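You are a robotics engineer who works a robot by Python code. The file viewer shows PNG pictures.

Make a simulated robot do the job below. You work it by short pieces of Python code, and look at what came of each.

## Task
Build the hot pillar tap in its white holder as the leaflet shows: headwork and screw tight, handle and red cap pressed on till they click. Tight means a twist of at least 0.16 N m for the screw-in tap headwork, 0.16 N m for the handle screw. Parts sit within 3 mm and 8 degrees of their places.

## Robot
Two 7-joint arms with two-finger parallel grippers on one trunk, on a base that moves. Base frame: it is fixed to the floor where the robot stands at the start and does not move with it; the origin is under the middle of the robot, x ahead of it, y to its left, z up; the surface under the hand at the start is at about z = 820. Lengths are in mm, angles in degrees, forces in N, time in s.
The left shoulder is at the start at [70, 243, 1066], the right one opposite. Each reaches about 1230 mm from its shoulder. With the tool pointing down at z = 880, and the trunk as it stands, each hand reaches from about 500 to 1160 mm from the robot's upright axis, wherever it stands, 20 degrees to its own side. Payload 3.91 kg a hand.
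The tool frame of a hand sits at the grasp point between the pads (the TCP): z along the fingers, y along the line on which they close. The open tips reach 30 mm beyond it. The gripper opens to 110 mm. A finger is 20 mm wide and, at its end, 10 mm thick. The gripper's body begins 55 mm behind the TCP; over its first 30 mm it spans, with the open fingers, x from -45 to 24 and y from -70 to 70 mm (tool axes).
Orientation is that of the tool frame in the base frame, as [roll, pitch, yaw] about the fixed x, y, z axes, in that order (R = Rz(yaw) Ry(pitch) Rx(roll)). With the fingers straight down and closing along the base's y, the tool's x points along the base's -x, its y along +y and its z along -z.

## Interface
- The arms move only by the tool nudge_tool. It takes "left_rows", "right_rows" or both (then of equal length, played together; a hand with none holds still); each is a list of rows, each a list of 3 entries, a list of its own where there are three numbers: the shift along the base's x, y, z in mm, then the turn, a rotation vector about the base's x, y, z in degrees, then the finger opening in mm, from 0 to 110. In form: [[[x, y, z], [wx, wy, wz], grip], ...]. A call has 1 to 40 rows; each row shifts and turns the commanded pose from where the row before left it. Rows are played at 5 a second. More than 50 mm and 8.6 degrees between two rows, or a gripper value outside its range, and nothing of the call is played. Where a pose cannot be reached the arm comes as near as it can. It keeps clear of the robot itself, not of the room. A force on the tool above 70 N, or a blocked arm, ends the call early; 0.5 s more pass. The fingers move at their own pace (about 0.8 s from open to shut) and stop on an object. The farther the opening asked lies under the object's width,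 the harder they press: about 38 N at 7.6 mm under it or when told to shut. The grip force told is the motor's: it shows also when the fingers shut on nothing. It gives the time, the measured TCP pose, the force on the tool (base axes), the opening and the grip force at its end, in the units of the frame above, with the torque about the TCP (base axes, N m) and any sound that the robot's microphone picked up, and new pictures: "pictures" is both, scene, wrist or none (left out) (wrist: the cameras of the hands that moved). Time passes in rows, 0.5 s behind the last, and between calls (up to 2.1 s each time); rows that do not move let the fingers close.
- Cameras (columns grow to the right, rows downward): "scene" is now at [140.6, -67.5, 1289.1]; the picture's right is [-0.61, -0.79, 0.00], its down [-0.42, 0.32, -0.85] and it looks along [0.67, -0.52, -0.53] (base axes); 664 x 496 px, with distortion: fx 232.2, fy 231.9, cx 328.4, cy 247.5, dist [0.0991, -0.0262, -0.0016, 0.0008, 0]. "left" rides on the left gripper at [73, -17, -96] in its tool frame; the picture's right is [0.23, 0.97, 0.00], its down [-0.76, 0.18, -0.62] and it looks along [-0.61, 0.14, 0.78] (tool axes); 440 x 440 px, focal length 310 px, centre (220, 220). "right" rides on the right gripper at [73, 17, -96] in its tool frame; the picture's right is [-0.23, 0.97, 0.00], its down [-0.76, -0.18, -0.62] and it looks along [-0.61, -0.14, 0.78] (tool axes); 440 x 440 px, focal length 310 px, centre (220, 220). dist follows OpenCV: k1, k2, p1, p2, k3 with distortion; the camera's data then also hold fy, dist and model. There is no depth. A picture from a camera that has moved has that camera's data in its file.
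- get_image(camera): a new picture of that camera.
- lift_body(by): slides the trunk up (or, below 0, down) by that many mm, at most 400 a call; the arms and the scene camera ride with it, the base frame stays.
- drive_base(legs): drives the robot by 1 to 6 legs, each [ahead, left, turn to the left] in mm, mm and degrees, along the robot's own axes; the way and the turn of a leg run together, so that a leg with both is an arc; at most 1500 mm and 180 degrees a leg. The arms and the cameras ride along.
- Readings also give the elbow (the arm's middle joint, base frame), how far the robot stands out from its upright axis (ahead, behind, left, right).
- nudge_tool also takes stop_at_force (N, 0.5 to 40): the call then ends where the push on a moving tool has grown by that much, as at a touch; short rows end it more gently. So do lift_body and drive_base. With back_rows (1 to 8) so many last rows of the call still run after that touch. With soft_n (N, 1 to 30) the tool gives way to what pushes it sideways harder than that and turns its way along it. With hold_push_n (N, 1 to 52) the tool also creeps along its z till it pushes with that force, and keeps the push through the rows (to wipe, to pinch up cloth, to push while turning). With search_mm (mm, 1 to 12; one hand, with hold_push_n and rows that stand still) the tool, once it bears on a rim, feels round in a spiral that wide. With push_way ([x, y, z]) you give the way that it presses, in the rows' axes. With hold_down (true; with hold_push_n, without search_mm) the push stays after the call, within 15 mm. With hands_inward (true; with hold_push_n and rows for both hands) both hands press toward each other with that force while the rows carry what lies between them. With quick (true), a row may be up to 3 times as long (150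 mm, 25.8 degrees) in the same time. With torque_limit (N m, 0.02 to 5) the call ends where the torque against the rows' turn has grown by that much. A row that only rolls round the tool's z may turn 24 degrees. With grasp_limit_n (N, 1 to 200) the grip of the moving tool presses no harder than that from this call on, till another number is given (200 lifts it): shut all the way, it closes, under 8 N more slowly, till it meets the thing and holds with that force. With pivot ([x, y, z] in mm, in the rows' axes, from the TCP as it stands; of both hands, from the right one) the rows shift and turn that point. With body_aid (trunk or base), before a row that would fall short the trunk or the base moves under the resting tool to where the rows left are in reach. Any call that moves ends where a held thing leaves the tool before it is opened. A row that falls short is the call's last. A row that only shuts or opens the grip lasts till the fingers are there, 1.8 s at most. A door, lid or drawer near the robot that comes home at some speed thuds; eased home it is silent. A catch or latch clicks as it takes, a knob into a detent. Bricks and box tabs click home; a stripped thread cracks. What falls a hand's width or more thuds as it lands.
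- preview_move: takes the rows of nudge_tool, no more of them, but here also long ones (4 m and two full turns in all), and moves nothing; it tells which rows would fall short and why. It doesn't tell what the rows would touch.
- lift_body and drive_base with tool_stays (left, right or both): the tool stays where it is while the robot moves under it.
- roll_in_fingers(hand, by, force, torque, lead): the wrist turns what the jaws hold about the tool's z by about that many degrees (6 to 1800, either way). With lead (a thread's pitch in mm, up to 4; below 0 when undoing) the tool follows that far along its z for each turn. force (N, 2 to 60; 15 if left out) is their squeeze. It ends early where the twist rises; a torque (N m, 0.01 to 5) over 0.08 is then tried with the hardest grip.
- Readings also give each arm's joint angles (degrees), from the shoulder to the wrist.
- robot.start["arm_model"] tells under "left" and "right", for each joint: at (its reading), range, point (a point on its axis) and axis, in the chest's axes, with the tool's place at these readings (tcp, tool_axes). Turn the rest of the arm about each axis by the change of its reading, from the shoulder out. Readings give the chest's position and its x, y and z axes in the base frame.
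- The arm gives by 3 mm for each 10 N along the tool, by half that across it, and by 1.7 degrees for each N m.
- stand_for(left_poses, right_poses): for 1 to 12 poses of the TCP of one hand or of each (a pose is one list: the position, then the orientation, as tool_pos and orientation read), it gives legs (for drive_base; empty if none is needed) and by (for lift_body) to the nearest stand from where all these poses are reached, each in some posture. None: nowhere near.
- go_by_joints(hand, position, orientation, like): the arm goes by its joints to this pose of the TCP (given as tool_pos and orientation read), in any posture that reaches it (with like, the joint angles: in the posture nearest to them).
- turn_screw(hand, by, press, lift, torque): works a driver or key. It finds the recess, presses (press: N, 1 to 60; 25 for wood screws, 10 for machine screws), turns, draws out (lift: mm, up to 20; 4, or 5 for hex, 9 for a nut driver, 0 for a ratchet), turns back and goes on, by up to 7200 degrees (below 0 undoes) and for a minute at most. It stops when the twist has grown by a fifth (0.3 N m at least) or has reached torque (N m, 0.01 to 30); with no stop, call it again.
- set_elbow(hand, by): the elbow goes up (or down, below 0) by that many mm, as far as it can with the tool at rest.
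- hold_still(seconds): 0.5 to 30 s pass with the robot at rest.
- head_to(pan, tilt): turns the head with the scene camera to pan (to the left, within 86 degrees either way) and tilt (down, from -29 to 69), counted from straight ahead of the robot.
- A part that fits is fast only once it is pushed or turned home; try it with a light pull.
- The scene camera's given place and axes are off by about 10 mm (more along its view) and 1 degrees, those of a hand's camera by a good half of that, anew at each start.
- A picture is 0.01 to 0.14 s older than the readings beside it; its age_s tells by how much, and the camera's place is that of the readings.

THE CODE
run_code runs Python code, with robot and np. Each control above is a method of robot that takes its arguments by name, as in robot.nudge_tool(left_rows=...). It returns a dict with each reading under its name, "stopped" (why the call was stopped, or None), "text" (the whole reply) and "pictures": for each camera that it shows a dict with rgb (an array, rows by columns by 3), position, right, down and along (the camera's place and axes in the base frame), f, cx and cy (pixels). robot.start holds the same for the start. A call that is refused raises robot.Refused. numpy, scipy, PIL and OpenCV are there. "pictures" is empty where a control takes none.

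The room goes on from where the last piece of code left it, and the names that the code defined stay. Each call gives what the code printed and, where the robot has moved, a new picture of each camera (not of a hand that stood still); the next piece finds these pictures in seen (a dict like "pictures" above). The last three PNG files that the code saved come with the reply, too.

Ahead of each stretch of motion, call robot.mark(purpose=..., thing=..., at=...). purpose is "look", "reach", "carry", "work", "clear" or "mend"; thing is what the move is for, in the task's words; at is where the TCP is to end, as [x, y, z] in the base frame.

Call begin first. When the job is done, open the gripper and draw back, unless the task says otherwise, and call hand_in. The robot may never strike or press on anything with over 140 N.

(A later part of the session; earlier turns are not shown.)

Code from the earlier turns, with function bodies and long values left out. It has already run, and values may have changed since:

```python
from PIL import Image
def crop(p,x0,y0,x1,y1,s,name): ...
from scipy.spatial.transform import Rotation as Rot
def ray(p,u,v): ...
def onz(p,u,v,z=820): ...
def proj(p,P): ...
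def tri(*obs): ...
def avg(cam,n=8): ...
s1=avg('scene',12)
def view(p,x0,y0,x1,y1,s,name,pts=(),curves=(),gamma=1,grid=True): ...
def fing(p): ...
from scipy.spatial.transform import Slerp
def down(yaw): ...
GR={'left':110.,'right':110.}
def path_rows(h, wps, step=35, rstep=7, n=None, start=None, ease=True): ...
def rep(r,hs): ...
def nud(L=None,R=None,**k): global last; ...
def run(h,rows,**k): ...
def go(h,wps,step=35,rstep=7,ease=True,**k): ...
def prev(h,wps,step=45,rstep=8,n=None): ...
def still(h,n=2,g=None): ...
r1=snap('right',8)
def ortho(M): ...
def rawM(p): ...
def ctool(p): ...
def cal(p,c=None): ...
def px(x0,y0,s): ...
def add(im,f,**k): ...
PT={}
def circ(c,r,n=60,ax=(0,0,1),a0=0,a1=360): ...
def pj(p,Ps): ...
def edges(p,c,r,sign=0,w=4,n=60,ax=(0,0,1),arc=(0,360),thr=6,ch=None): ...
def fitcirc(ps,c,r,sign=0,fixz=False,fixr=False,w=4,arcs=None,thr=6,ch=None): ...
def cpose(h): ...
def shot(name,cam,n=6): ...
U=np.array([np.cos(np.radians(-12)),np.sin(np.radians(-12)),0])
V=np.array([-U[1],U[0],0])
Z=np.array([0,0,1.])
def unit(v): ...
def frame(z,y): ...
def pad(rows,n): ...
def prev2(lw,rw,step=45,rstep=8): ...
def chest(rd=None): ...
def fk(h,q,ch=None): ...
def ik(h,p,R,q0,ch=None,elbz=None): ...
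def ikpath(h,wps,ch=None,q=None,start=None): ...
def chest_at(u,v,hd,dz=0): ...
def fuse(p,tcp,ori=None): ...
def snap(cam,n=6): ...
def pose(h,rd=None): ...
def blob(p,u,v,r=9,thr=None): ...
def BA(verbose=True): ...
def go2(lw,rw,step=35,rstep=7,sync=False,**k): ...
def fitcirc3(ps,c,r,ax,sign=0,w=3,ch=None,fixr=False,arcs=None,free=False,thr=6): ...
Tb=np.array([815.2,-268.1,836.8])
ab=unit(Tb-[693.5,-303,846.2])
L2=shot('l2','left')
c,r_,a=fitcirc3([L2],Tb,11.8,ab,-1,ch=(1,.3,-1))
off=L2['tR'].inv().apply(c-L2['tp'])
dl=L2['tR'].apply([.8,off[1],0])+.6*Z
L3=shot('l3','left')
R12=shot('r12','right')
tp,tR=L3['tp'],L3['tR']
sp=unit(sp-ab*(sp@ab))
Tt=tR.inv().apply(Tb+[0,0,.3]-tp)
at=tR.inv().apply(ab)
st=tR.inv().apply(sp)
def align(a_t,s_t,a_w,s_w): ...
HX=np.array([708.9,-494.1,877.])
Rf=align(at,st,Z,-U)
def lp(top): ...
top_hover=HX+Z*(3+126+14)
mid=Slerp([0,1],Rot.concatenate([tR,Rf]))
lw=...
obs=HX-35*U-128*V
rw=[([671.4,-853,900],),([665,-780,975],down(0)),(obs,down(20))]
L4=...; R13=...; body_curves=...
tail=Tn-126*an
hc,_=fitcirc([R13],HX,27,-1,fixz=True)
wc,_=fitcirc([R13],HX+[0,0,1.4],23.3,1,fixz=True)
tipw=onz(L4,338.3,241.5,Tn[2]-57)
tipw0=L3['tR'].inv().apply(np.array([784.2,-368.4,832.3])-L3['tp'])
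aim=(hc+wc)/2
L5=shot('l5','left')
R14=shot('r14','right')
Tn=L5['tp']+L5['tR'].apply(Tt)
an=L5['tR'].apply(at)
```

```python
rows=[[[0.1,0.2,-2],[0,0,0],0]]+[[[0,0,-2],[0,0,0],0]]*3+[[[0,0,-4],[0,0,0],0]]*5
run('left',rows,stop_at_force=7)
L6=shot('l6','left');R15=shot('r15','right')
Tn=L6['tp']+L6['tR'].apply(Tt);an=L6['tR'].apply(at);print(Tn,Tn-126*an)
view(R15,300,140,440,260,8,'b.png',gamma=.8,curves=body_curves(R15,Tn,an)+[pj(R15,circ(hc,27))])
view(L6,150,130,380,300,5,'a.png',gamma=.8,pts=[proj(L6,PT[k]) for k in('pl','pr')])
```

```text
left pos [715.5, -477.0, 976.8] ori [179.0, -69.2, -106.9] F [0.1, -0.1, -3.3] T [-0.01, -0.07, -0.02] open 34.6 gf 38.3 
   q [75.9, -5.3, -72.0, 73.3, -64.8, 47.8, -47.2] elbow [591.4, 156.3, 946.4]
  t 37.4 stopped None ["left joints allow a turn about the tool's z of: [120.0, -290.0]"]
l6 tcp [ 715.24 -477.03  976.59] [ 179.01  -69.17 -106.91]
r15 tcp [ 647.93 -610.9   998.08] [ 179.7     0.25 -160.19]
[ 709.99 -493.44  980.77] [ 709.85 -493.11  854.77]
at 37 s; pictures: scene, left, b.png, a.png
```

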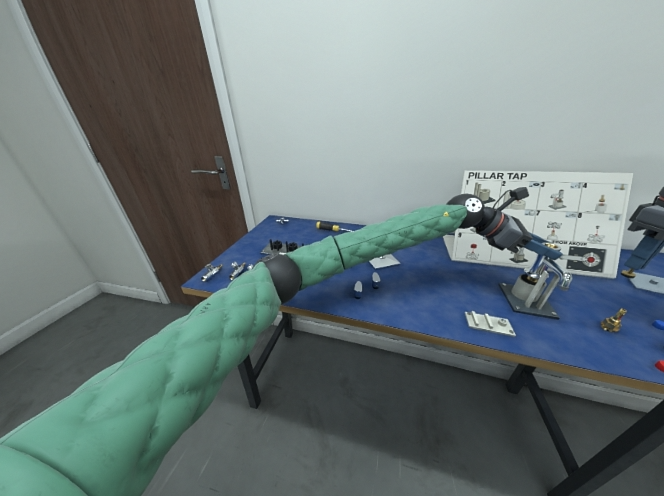

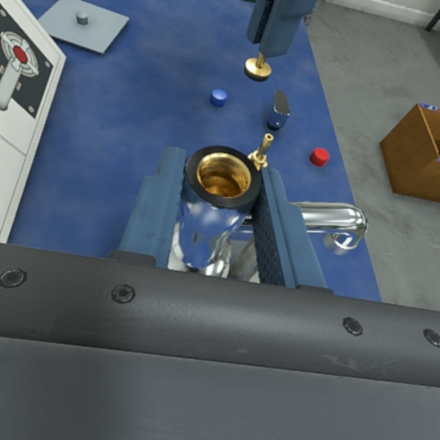

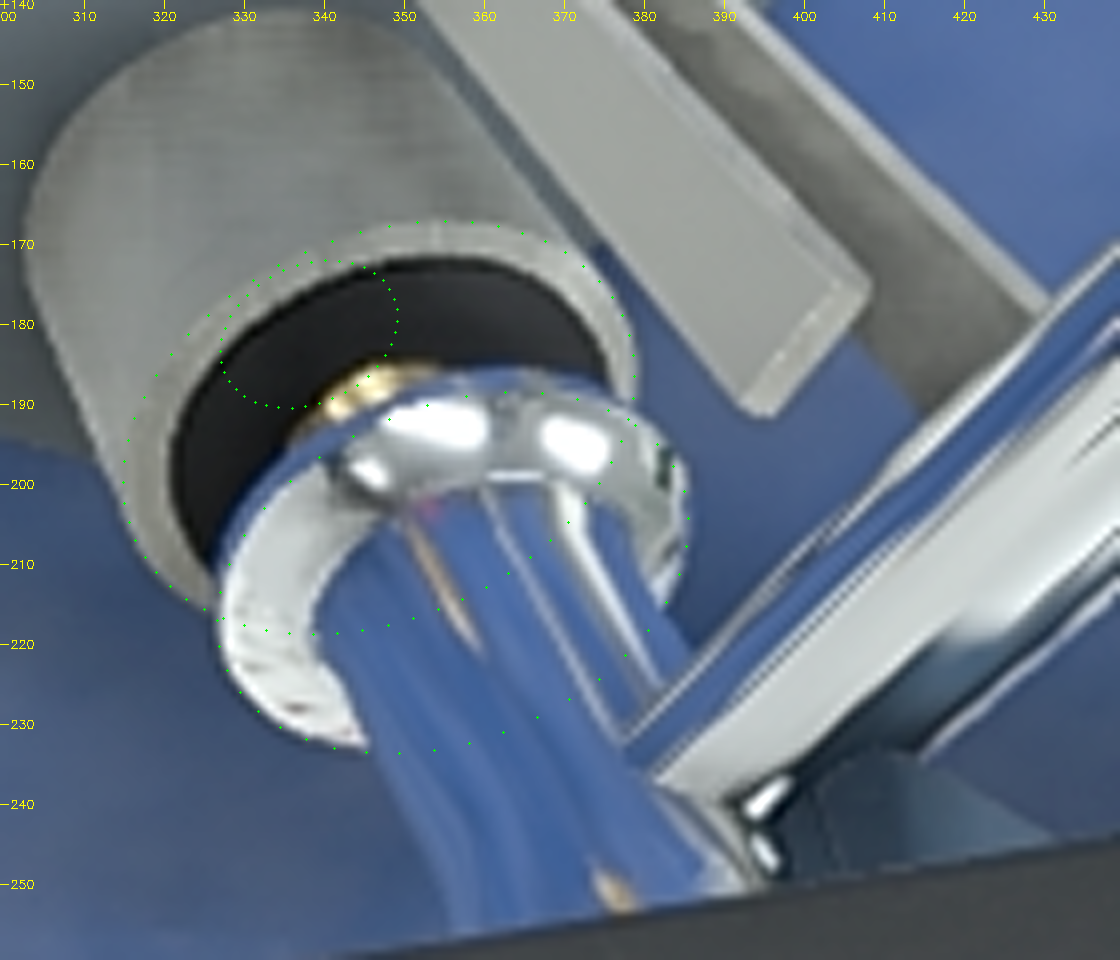

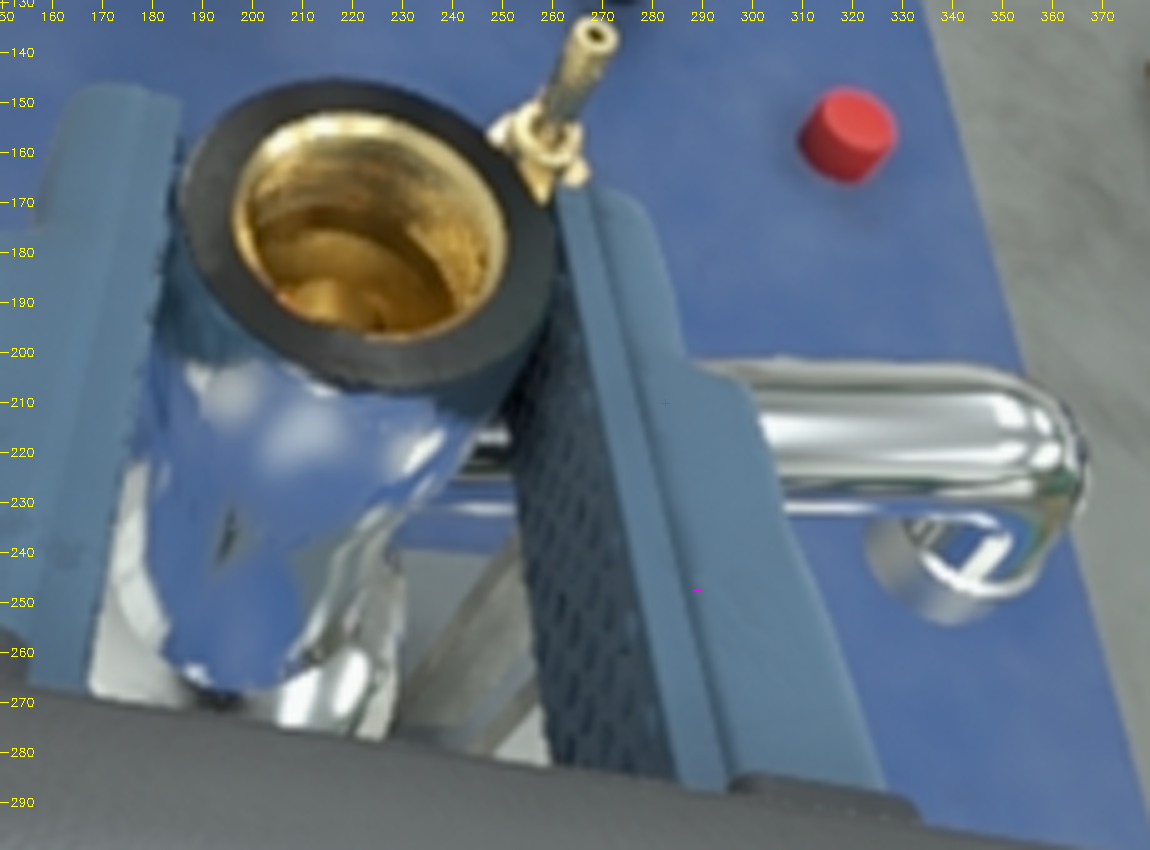

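```python
def plane(p,a,b):
    o,d1=ray(p,*a);_,d2=ray(p,*b);n=unit(np.cross(d1,d2));return o,n
def midplane(p,a,b,c,d):
    o,n1=plane(p,a,b);_,n2=plane(p,c,d);return o,unit(n1+n2)
def line2(P1,P2,n3,x3):
    d=unit(np.cross(P1[1],P2[1]));x=np.linalg.solve(np.array([P1[1],P2[1],n3]),[P1[1]@P1[0],P2[1]@P2[0],n3@x3]);return x,d
P1=midplane(R15,(377,232),(439,171),(414,234),(439,213));P2=midplane(L6,(305,201),(345,202),(305,232.7),(345,233.5))
x,d=line2(P1,P2,U,hc-45*U);print((x-hc)@V,x[2],d@U,d@V,d[2],((PT['pl']+PT['pr'])/2-hc)@V)
yaw=np.degrees(np.arctan(d@V/(d@U)));print('spout yaw',yaw)
```

```text
-1.4551644066365532 950.3903297706254 -0.9920666108249738 -0.013464085981634339 0.12499023191805501 -1.7844508125186649
spout yaw 0.7775566018965208
at 37 s; pictures: none, as the robot has not moved
```

```python
rows=[[[0,0,-4],[0,0,0],0]]*4+[[[0,0,-1.5],[0,0,0],0]]*7
run('left',rows,stop_at_force=8)
L7=shot('l7','left');R16=shot('r16','right')
Tn=L7['tp']+L7['tR'].apply(Tt);an=L7['tR'].apply(at);print(Tn,Tn-126*an)
view(R16,300,140,440,260,8,'b.png',gamma=.8,curves=body_curves(R16,Tn,an)[:3])
```

```text
left pos [713.6, -476.3, 958.4] ori [179.2, -69.2, -107.1] F [0.4, -0.3, 0.8] T [-0.03, -0.1, 0.0] open 34.6 gf 38.2 
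   q [74.7, -5.2, -72.4, 73.2, -65.1, 47.4, -48.1] elbow [589.8, 161.0, 935.5]
  t 39.8 stopped stopped in row 9 (left hand): the force on the tool changed by as much as was asked; the commanded pose now lies on the row's line, as far along as the tool got ["left joints allow a turn about the tool's z of: [120.0, -290.0]", "stopped in row 9 (left hand): the force on the tool changed by as much as was asked; the commanded pose now lies on the row's line, as far along as the tool got"]
l7 tcp [ 714.22 -476.94  959.01] [ 179.23  -69.29 -107.12]
r16 tcp [ 648.   -610.87  998.15] [ 179.76    0.25 -160.19]
[ 708.96 -493.34  963.22] [ 708.91 -493.31  837.22]
at 40 s; pictures: scene, left, b.png
```

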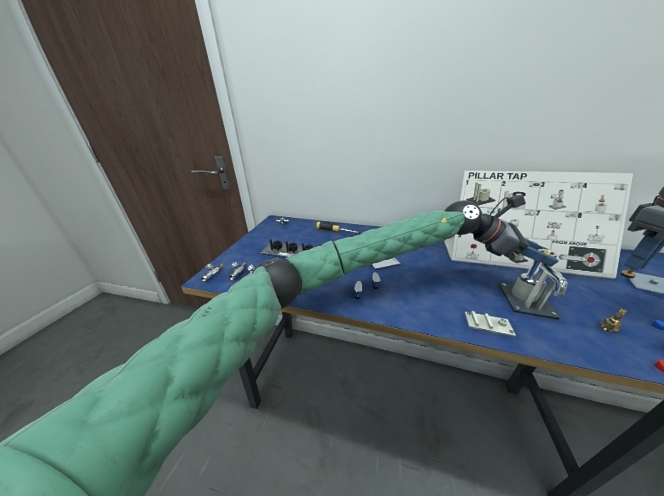

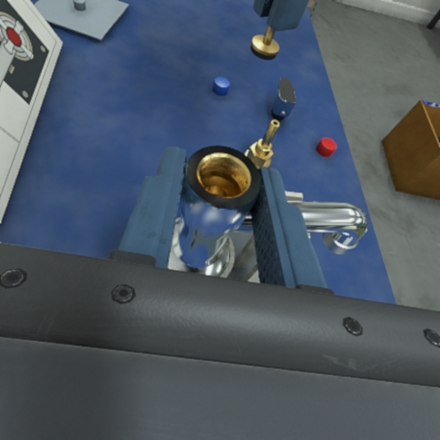

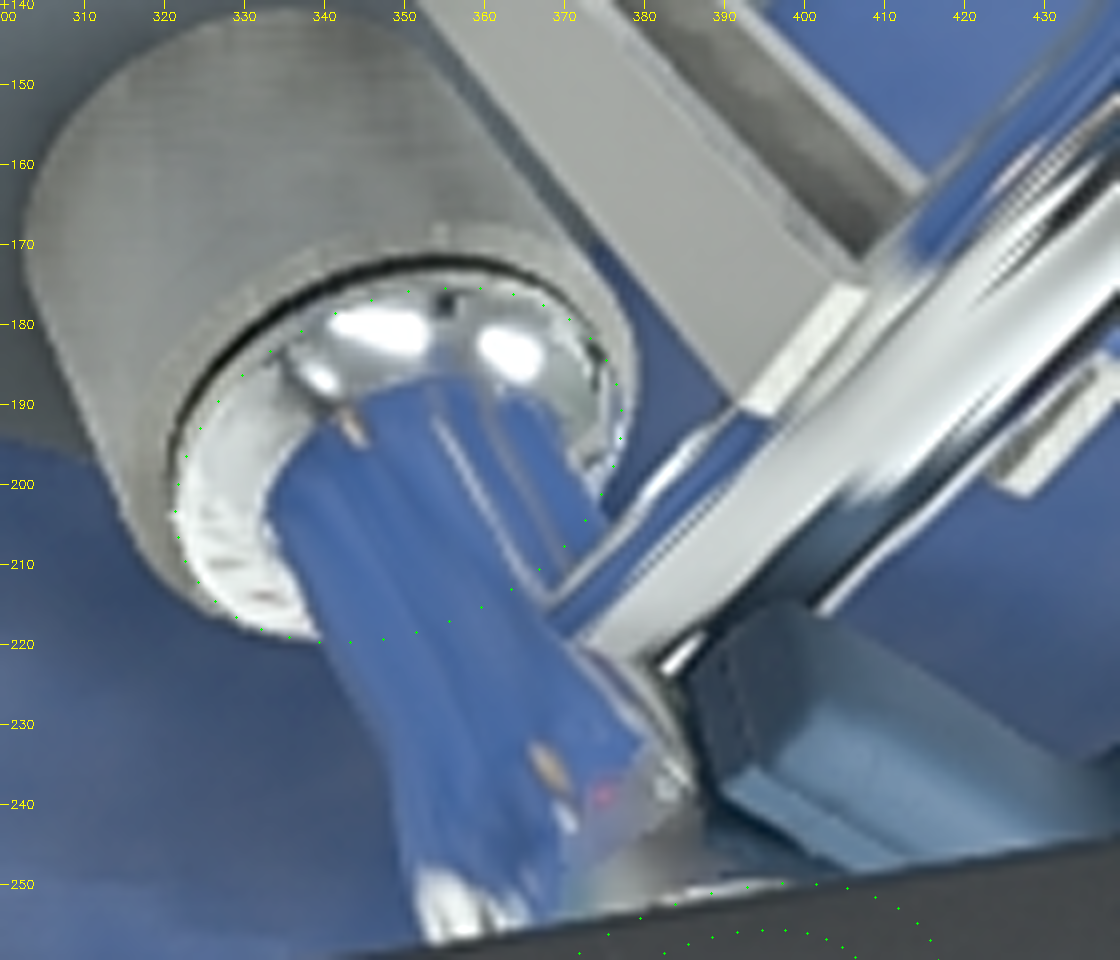

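```python
BT=np.array([709.0,-493.4,962.6])
tp,tR=pose('left');back=tp-tR.apply([0,0,122])-10*Z
robot.mark(purpose='clear',thing='tap body',at=back.round().tolist())
rows=still('left',1,48);GR['left']=48
run('left',rows+path_rows('left',[(tp-tR.apply([0,0,45]),None,48),(back,None,70)],step=30))
robot.mark(purpose='carry',thing='jumper',at=[709,-493,995])
go('right',[([675,-560,1030],down(10)),([709,-493.6,1024],down(0))],step=28)
L8=shot('l8','left');R17=shot('r17','right')
view(L8,150,30,300,170,7,'a.png',gamma=.8,curves=[pj(L8,circ(BT,r)) for r in(11.9,17)])
view(R17,170,100,270,200,10,'b.png',gamma=.8,curves=[pj(R17,circ(BT,r)) for r in(11.9,17)])
```

```text
left pos [749.1, -367.8, 993.2] ori [178.6, -69.1, -106.4] F [0.1, 0.4, 0.2] T [0.02, -0.01, 0.0] open 70.5 gf 0.0 
   q [75.4, 4.4, -69.1, 80.0, -62.5, 52.0, -47.7] elbow [599.5, 251.0, 944.1]
  t 42.0 stopped None ["left joints allow a turn about the tool's z of: [120.0, -290.0]"]
right pos [708.9, -494.5, 1024.3] ori [-179.8, 0.0, 180.0] F [0.2, 0.3, 0.0] T [0.01, 0.02, -0.01] open 5.1 gf 12.9 
   q [-26.5, 126.0, 21.9, 105.2, 118.5, -73.5, 26.4] elbow [249.4, -671.5, 1347.2]
  t 44.0 stopped None ["right joints allow a turn about the tool's z of: [160.0, -200.0]"]
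l8 tcp [ 749.04 -368.24  993.21] [ 178.81  -69.04 -106.47]
r17 tcp [ 708.68 -494.21 1024.77] [-179.81   -0.01  179.98]
at 44 s; pictures: scene, right, left, a.png, b.png
```

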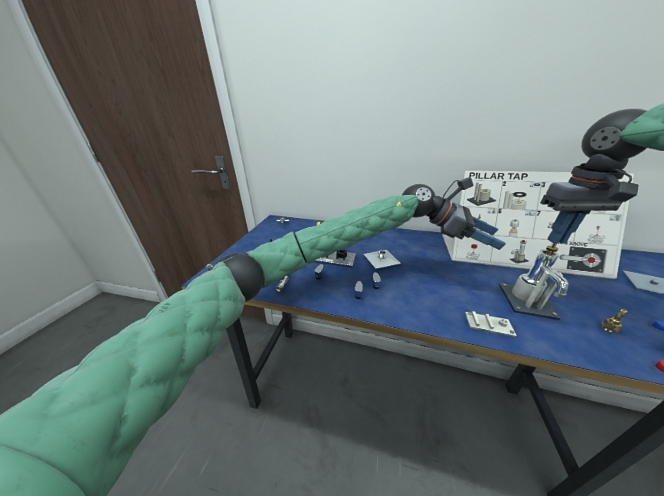

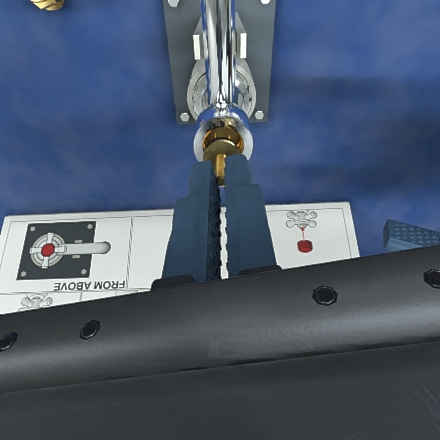

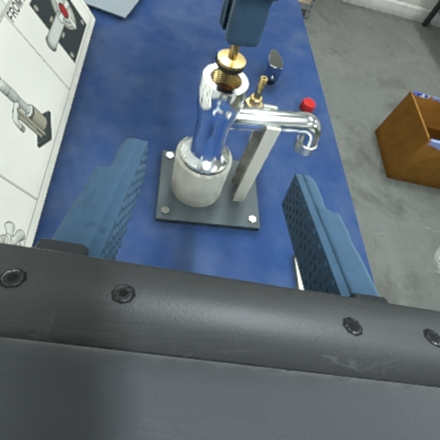

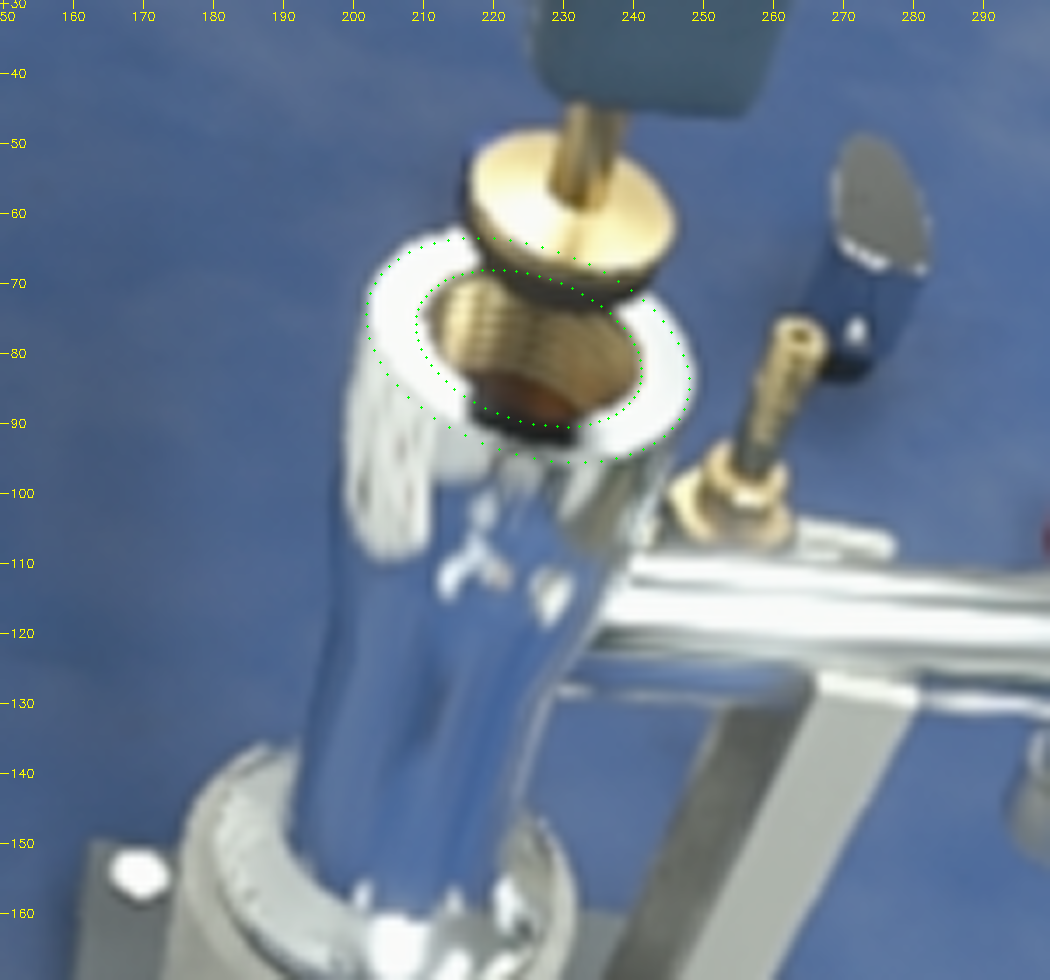

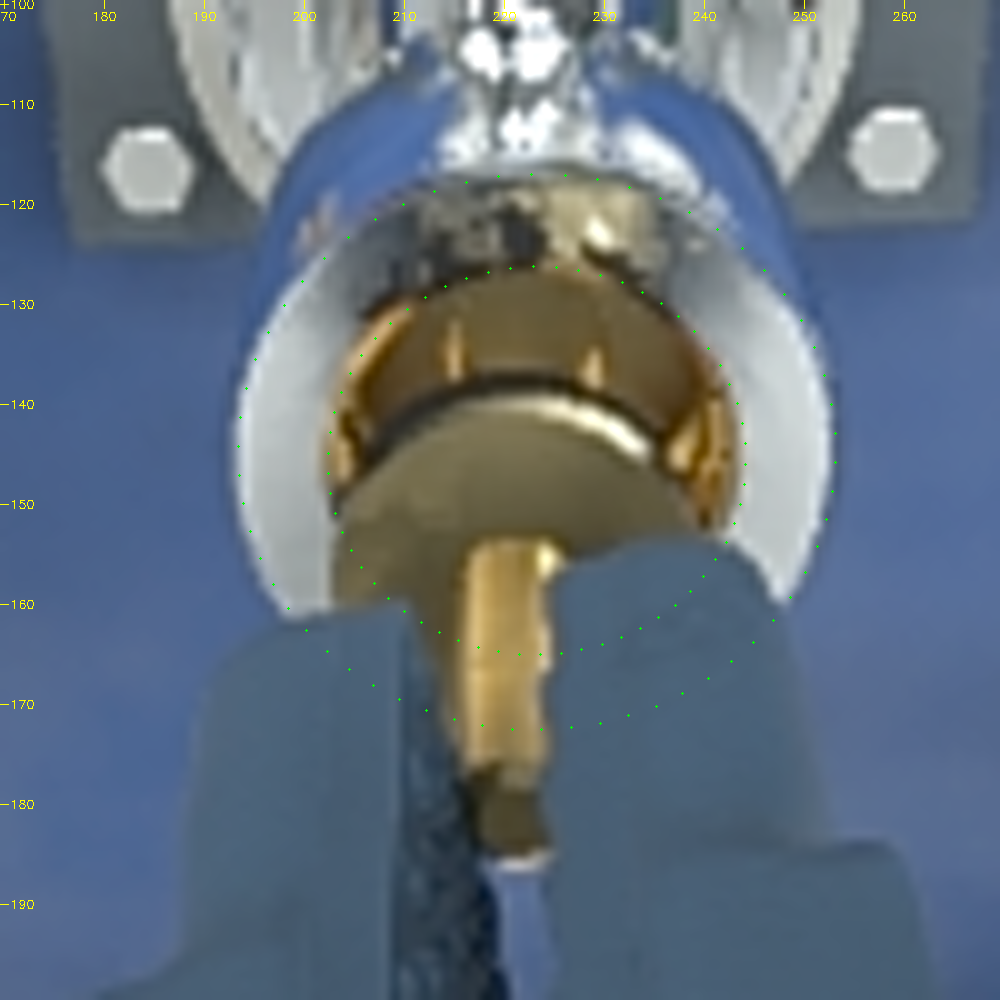

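```python
jd=tri((L8,231.4,57.9),(R17,220.8,157.5));bt=tri((L8,225.3,78.3),(R17,222.8,146.3));print(jd,bt,proj(R17,BT),proj(L8,BT))
bt2,_=fitcirc([L8,R17],bt[0],17,-1,w=2)
jd2,_=fitcirc([L8,R17],jd[0],9.9,-1,w=2,ch=(1,.3,-1))
print(bt2-jd2,R17['tR'].inv().apply(jd2-R17['tp']))
view(R17,0,200,370,320,4,'b.png')
```

```text
(array([ 707.98, -494.72,  977.93]), [0.3, 0.3]) (array([ 708.88, -493.67,  962.9 ]), [0.1, 0.1]) [223.2  146.38] [225.26  79.06]
circle [ 708.79 -493.66  963.25] r 17.02 n [43, 34] med 0.18
circle [ 708.36 -494.17  978.19] r 10.28 n [58, 25] med 0.32
[  0.43   0.51 -14.95] [ 0.31  0.2  46.57]
at 44 s; pictures: b.png
```

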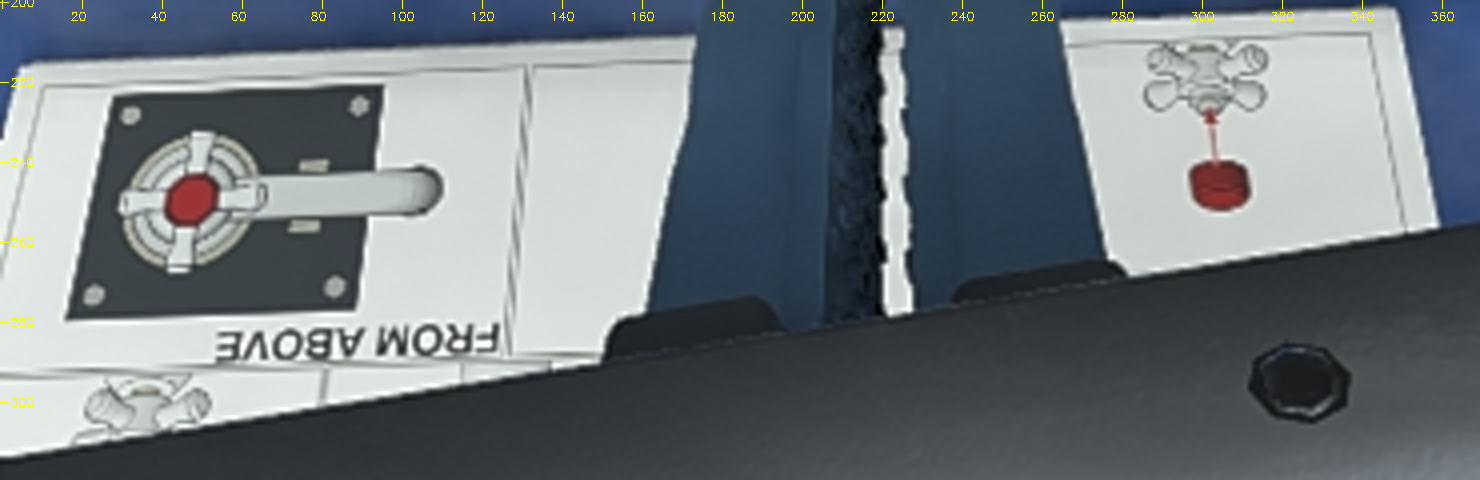

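```python
BT=np.array([708.9,-493.6,963.])
rows=[[[.65,.8,-4],[0,0,0],0]]+[[[0,0,-3],[0,0,0],0]]*6+[[[0,0,-1.5],[0,0,0],0]]*7
run('right',rows,stop_at_force=3)
L9=shot('l9','left');R18=shot('r18','right')
view(L9,150,30,300,170,7,'a.png',gamma=.8)
view(R18,170,110,270,210,10,'b.png',gamma=.7)
```

```text
right pos [709.8, -492.6, 1000.1] ori [-179.8, -0.1, 180.0] F [-0.1, 0.2, 0.5] T [-0.05, -0.03, 0.01] open 5.1 gf 13.2 
   q [-28.2, 125.8, 21.4, 105.9, 117.3, -71.5, 27.0] elbow [255.3, -672.3, 1339.4]
  t 46.6 stopped stopped in row 11 (right hand): the force on the tool changed by as much as was asked; the commanded pose now lies on the row's line, as far along as the tool got ["right joints allow a turn about the tool's z of: [160.0, -200.0]", "stopped in row 11 (right hand): the force on the tool changed by as much as was asked; the commanded pose now lies on the row's line, as far along as the tool got"]
l9 tcp [ 749.54 -368.05  993.  ] [ 178.58  -69.14 -106.23]
r18 tcp [ 709.19 -492.7   999.58] [-179.85   -0.06  179.98]
at 47 s; pictures: scene, right, a.png, b.png
```

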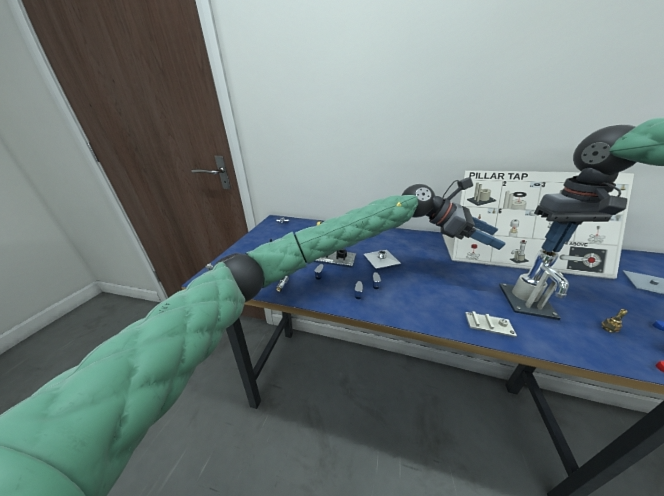

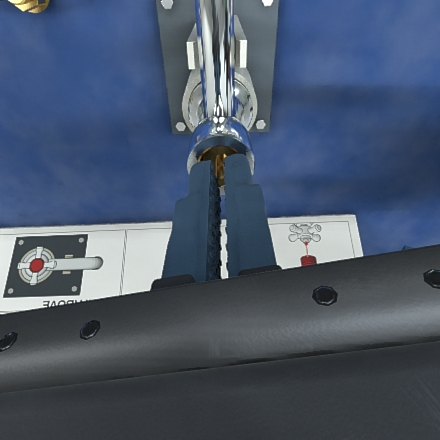

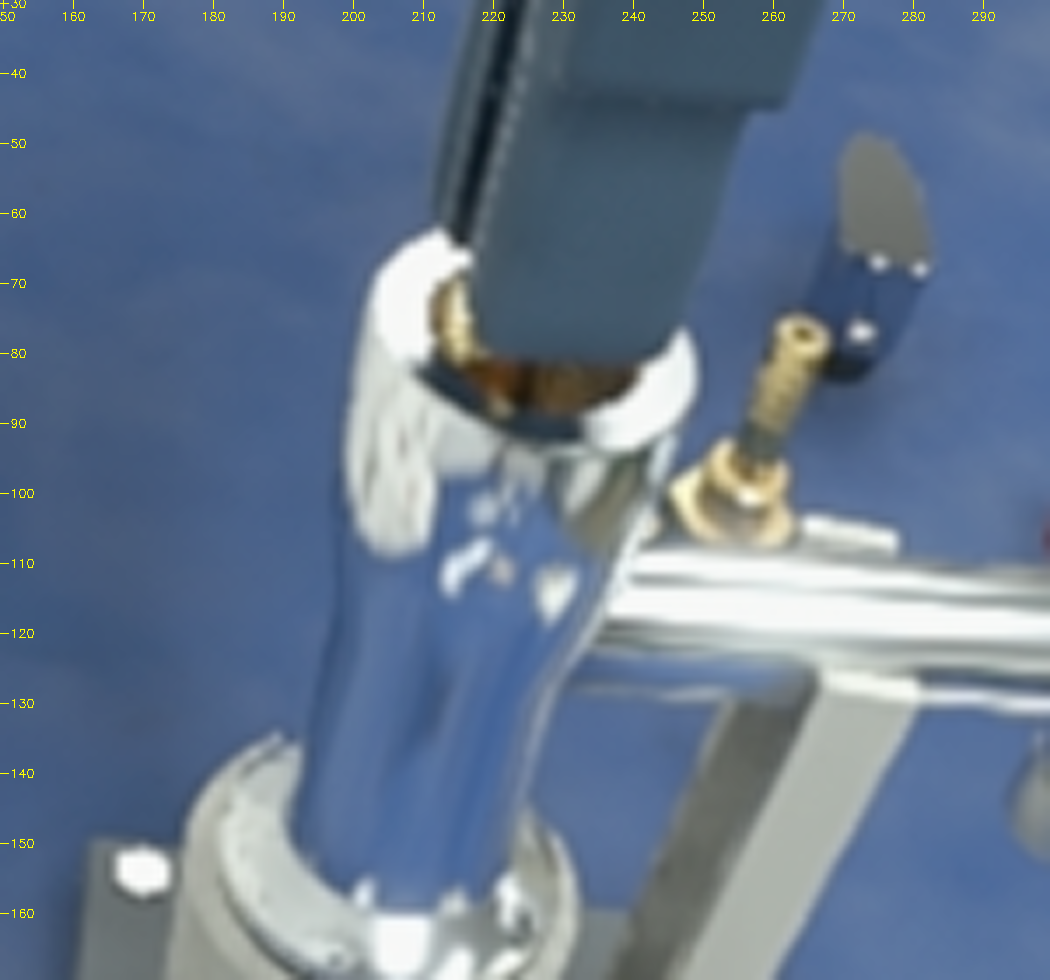

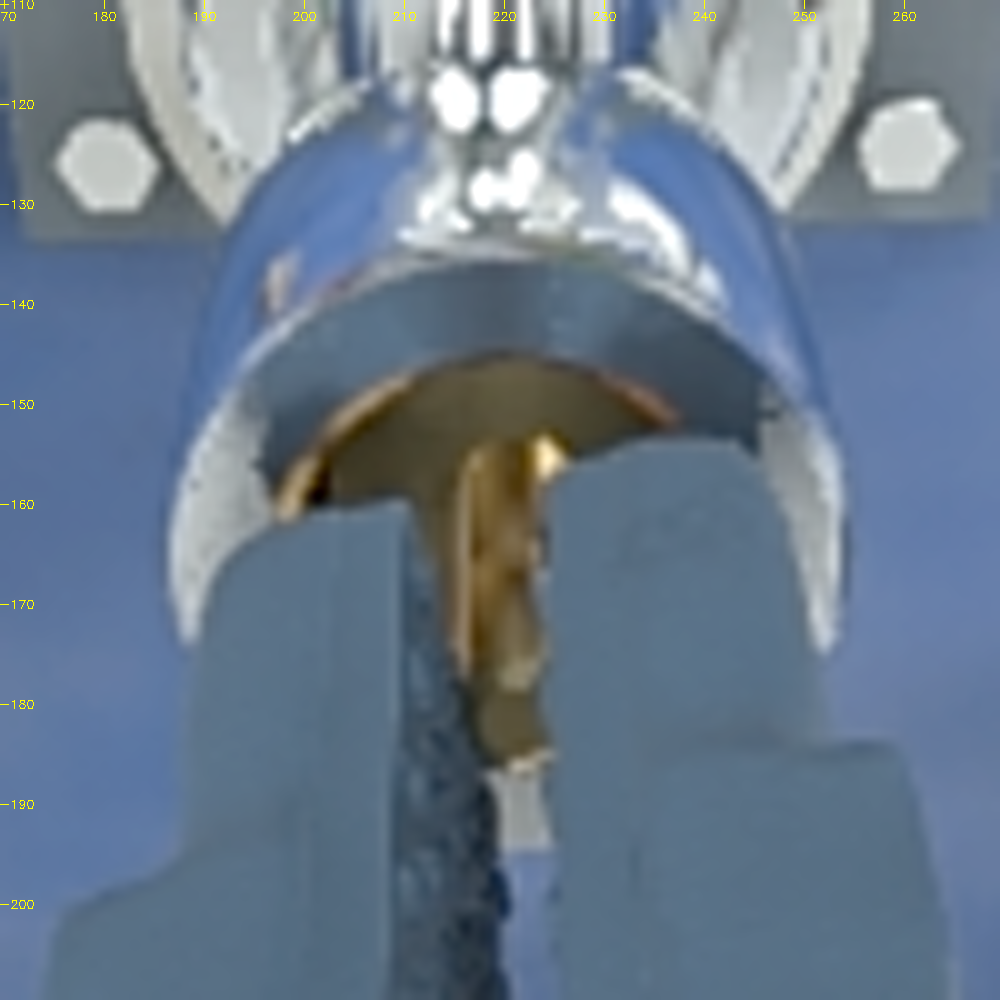

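```python
robot.mark(purpose='clear',thing='jumper',at=[709,-493,1022])
run('right',still('right',1,16)+[[[0,0,8],[0,0,0],16],[[0,0,14],[0,0,0],22]])
L10=shot('l10','left');R19=shot('r19','right')
def side(names,out):
    ims=[np.array(Image.open(n)) for n in names];h=max(i.shape[0] for i in ims)
    Image.fromarray(np.hstack([np.pad(i,((0,h-i.shape[0]),(0,4),(0,0))) for i in ims])).save(out)
view(L10,190,40,270,120,8,'t1.png',gamma=.8);view(R19,180,110,260,190,8,'t2.png',gamma=.8);side(['t1.png','t2.png'],'a.png')
view(R13,200,12,256,68,11,'t1.png',gamma=.8);view(cal(r1),0,180,56,236,11,'t2.png',gamma=.8);side(['t1.png','t2.png'],'b.png')
import os;os.remove('t1.png');os.remove('t2.png')
view(cal(s1),595,300,635,340,16,'c.png',gamma=.8)
```

```text
right pos [708.8, -493.0, 1020.7] ori [-180.0, -0.1, -179.9] F [-1.0, -0.8, 0.0] T [0.0, -0.02, 0.01] open 21.9 gf 0.1 
   q [-26.9, 125.9, 21.9, 105.3, 118.5, -73.3, 26.4] elbow [249.5, -672.3, 1344.8]
  t 48.2 stopped None ["right joints allow a turn about the tool's z of: [160.0, -200.0]"]
l10 tcp [ 749.5  -368.15  993.  ] [ 178.58  -69.14 -106.23]
r19 tcp [ 708.75 -493.24 1021.26] [-179.96   -0.1  -179.95]
at 48 s; pictures: scene, right, a.png, b.png, c.png
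```

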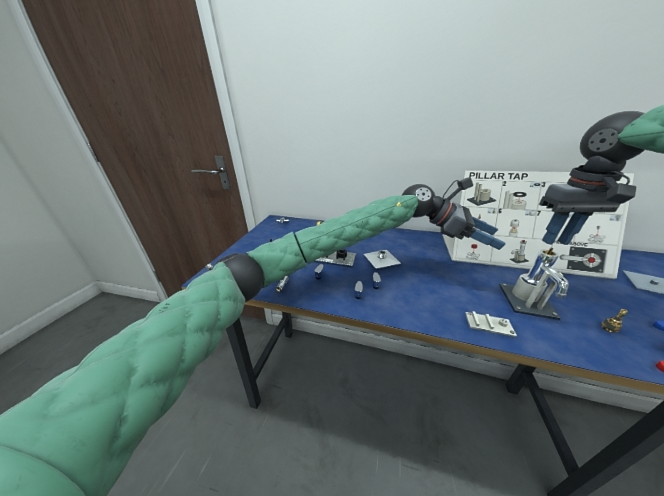

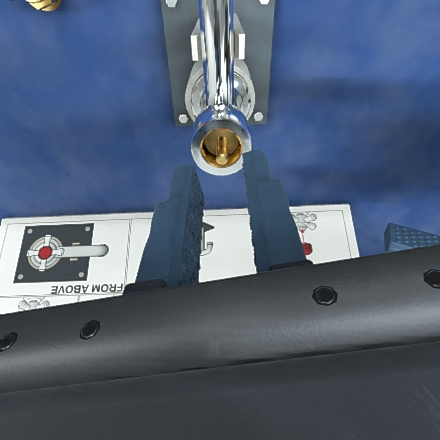

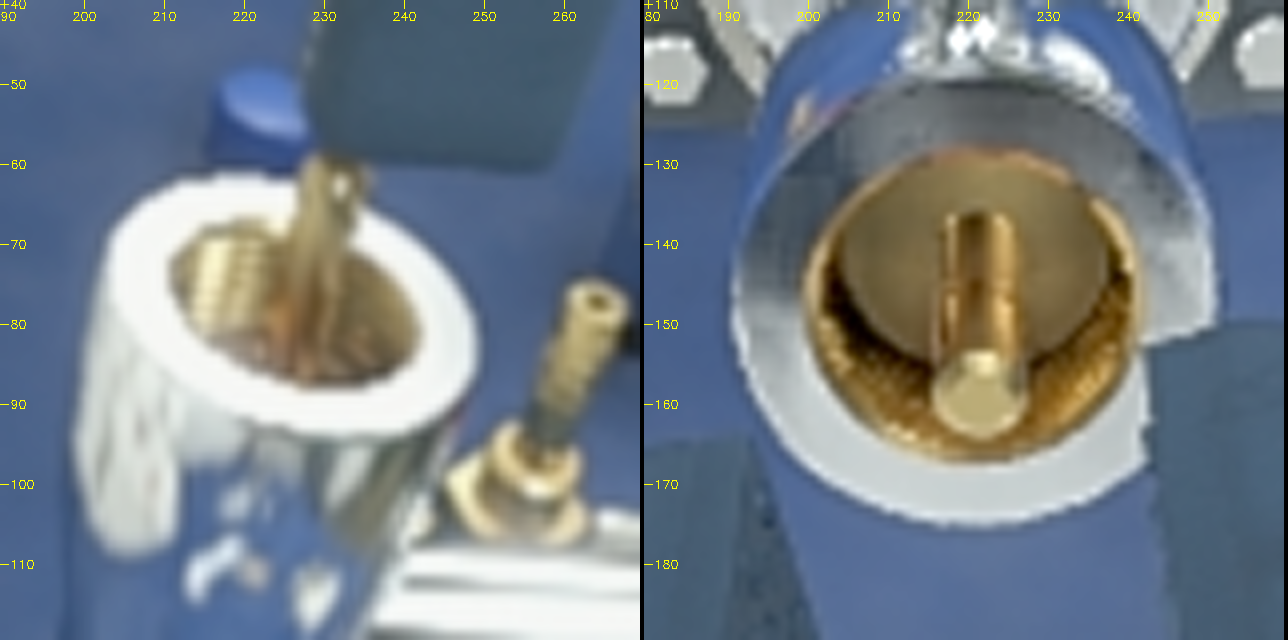

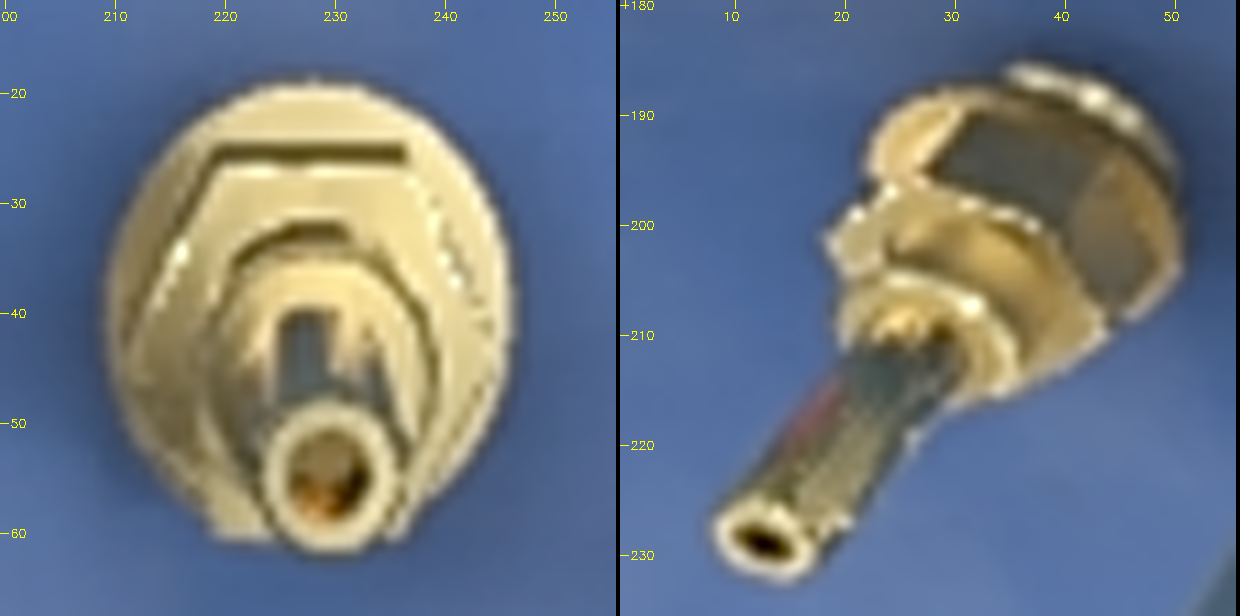

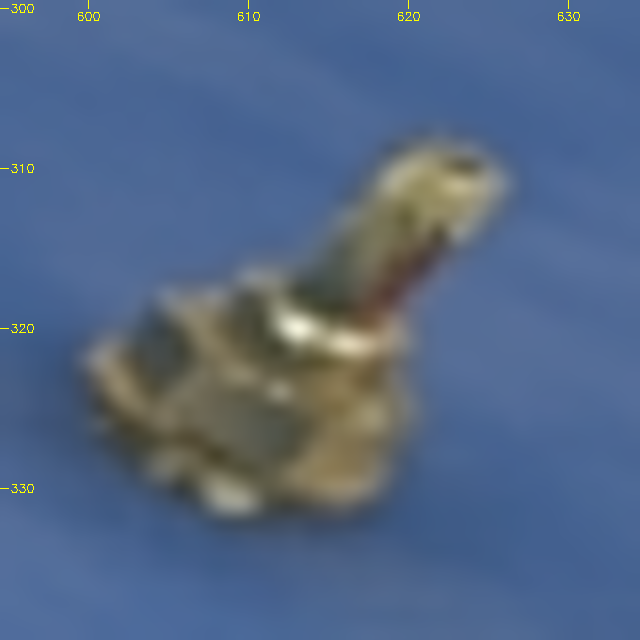

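```python
def side(views,out):
    ims=[]
    for a,k in views:
        view(*a,'/tmp/t.png',**k);ims.append(np.array(Image.open('/tmp/t.png')))
    h=max(i.shape[0] for i in ims)
    Image.fromarray(np.hstack([np.pad(i,((0,h-i.shape[0]),(0,4),(0,0))) for i in ims])).save(out)
HT=tri((R13,229.4,54.6),(cal(r1),12.7,228.8),(L10,263.6,77.1),(L6,268.7,136.5));print(HT);HT=HT[0]
robot.mark(purpose='reach',thing='screw-in tap headwork',at=[611,-608,864])
go('right',[([690,-530,1022],down(-5),30),([625,-600,960],down(-20),40),([HT[0],HT[1],925],down(-23.3),40),([HT[0],HT[1],892],down(-23.3),40)],step=30)
R20=shot('r20','right')
hexp=lambda c,z,af,a0:[np.array([c[0],c[1],z])+af/np.sqrt(3)*np.array([np.cos(a),np.sin(a),0]) for a in np.radians(a0+30+60*np.arange(6))]
view(R20,170,110,270,210,10,'b.png',gamma=.7,pts=list(pj(R20,hexp(HT,833,24,6.7)))+list(pj(R20,hexp(HT,845,24,6.7)))+[proj(R20,HT)])
```

```text
(array([ 611.5 , -609.43,  880.57]), [0.7, 0.8, 1.1, 0.4])
right pos [613.5, -609.0, 892.4] ori [-179.7, 0.1, 156.7] F [0.0, 0.9, 0.2] T [-0.01, 0.02, 0.0] open 40.8 gf 0.1 
   q [-13.0, 111.2, 0.6, 112.1, 104.2, -70.4, 45.7] elbow [150.7, -747.7, 1248.6]
  t 50.6 stopped None ["right joints allow a turn about the tool's z of: [150.0, -220.0]"]
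r20 tcp [ 612.83 -608.83  892.73] [-179.72    0.04  156.68]
at 51 s; pictures: scene, right, b.png
```

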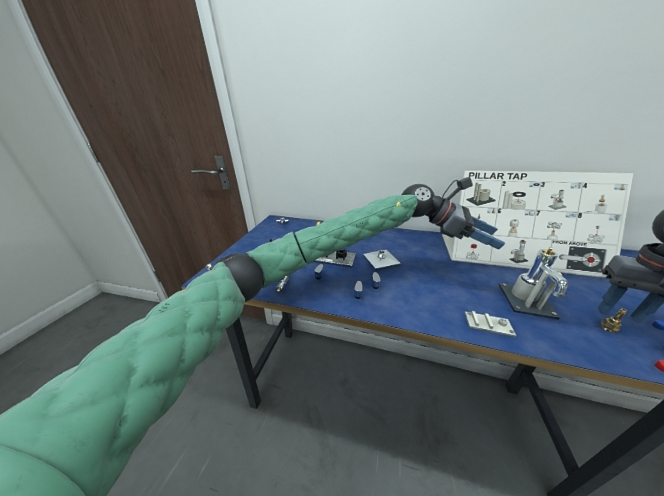

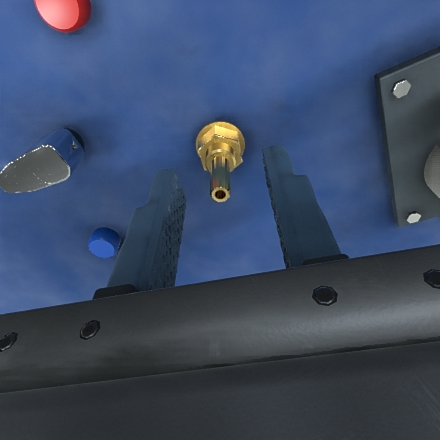

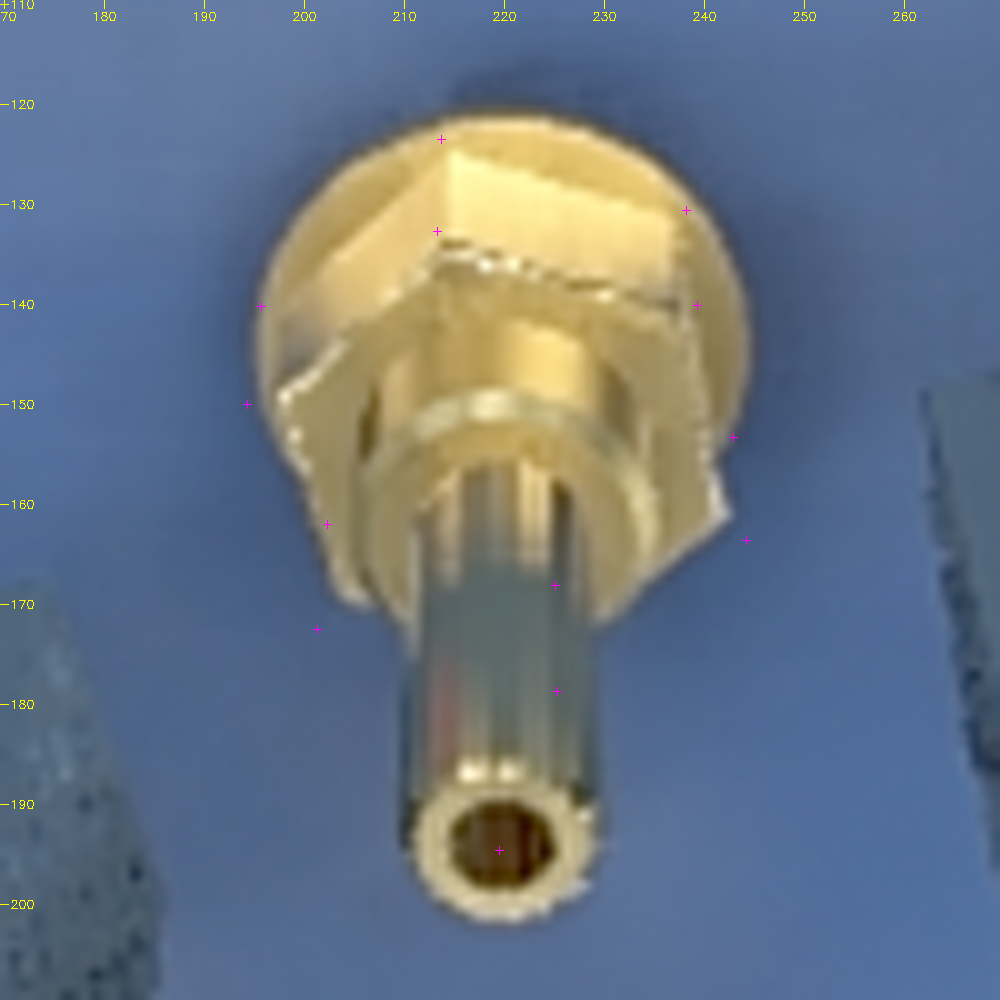

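```python
fc,fr=fitcirc([R20,R13],[HT[0],HT[1],832],14,-1,ch=(1,.3,-1),w=3)
d=onz(R20,219.6,194,880.6);print(d)
go('right',[([611.3,-609.3,865],down(-23.3),34)],step=14)
run('right',still('right',2,0),grasp_limit_n=200)
R21=shot('r21','right')
view(R21,170,120,270,250,8,'b.png',gamma=.7,pts=[proj(R21,R21['tp']+R21['tR'].apply([0,0,z])) for z in(-15.6,33)])
```

```text
circle [ 611.09 -608.75  833.03] r 13.91 n [54, 60] med 0.22
[ 611.29 -609.2   880.6 ]
right pos [611.7, -609.2, 864.3] ori [-179.8, 0.0, 156.8] F [-0.6, 0.2, -0.1] T [0.0, 0.01, -0.01] open 34.9 gf 0.1 
   q [-15.7, 110.4, 0.8, 112.0, 102.6, -68.4, 46.1] elbow [158.5, -748.4, 1240.4]
  t 51.7 stopped None ["right joints allow a turn about the tool's z of: [150.0, -220.0]"]
right pos [611.3, -609.0, 864.0] ori [-179.8, -0.1, 156.7] F [-0.8, -0.3, -0.2] T [-0.02, -0.03, 0.02] open 24.5 gf 38.1 
   q [-15.7, 110.3, 0.8, 112.1, 102.7, -68.5, 46.1] elbow [158.5, -748.4, 1240.4]
  t 52.7 stopped None ['left_mean force: [-0.13, -0.06, -0.03]', 'right_mean force: [0.21, -0.32, 0.3]', "right joints allow a turn about the tool's z of: [150.0, -220.0]"]
r21 tcp [ 611.28 -608.83  864.14] [-179.84   -0.18  156.69]
at 53 s; pictures: scene, right, b.png
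```

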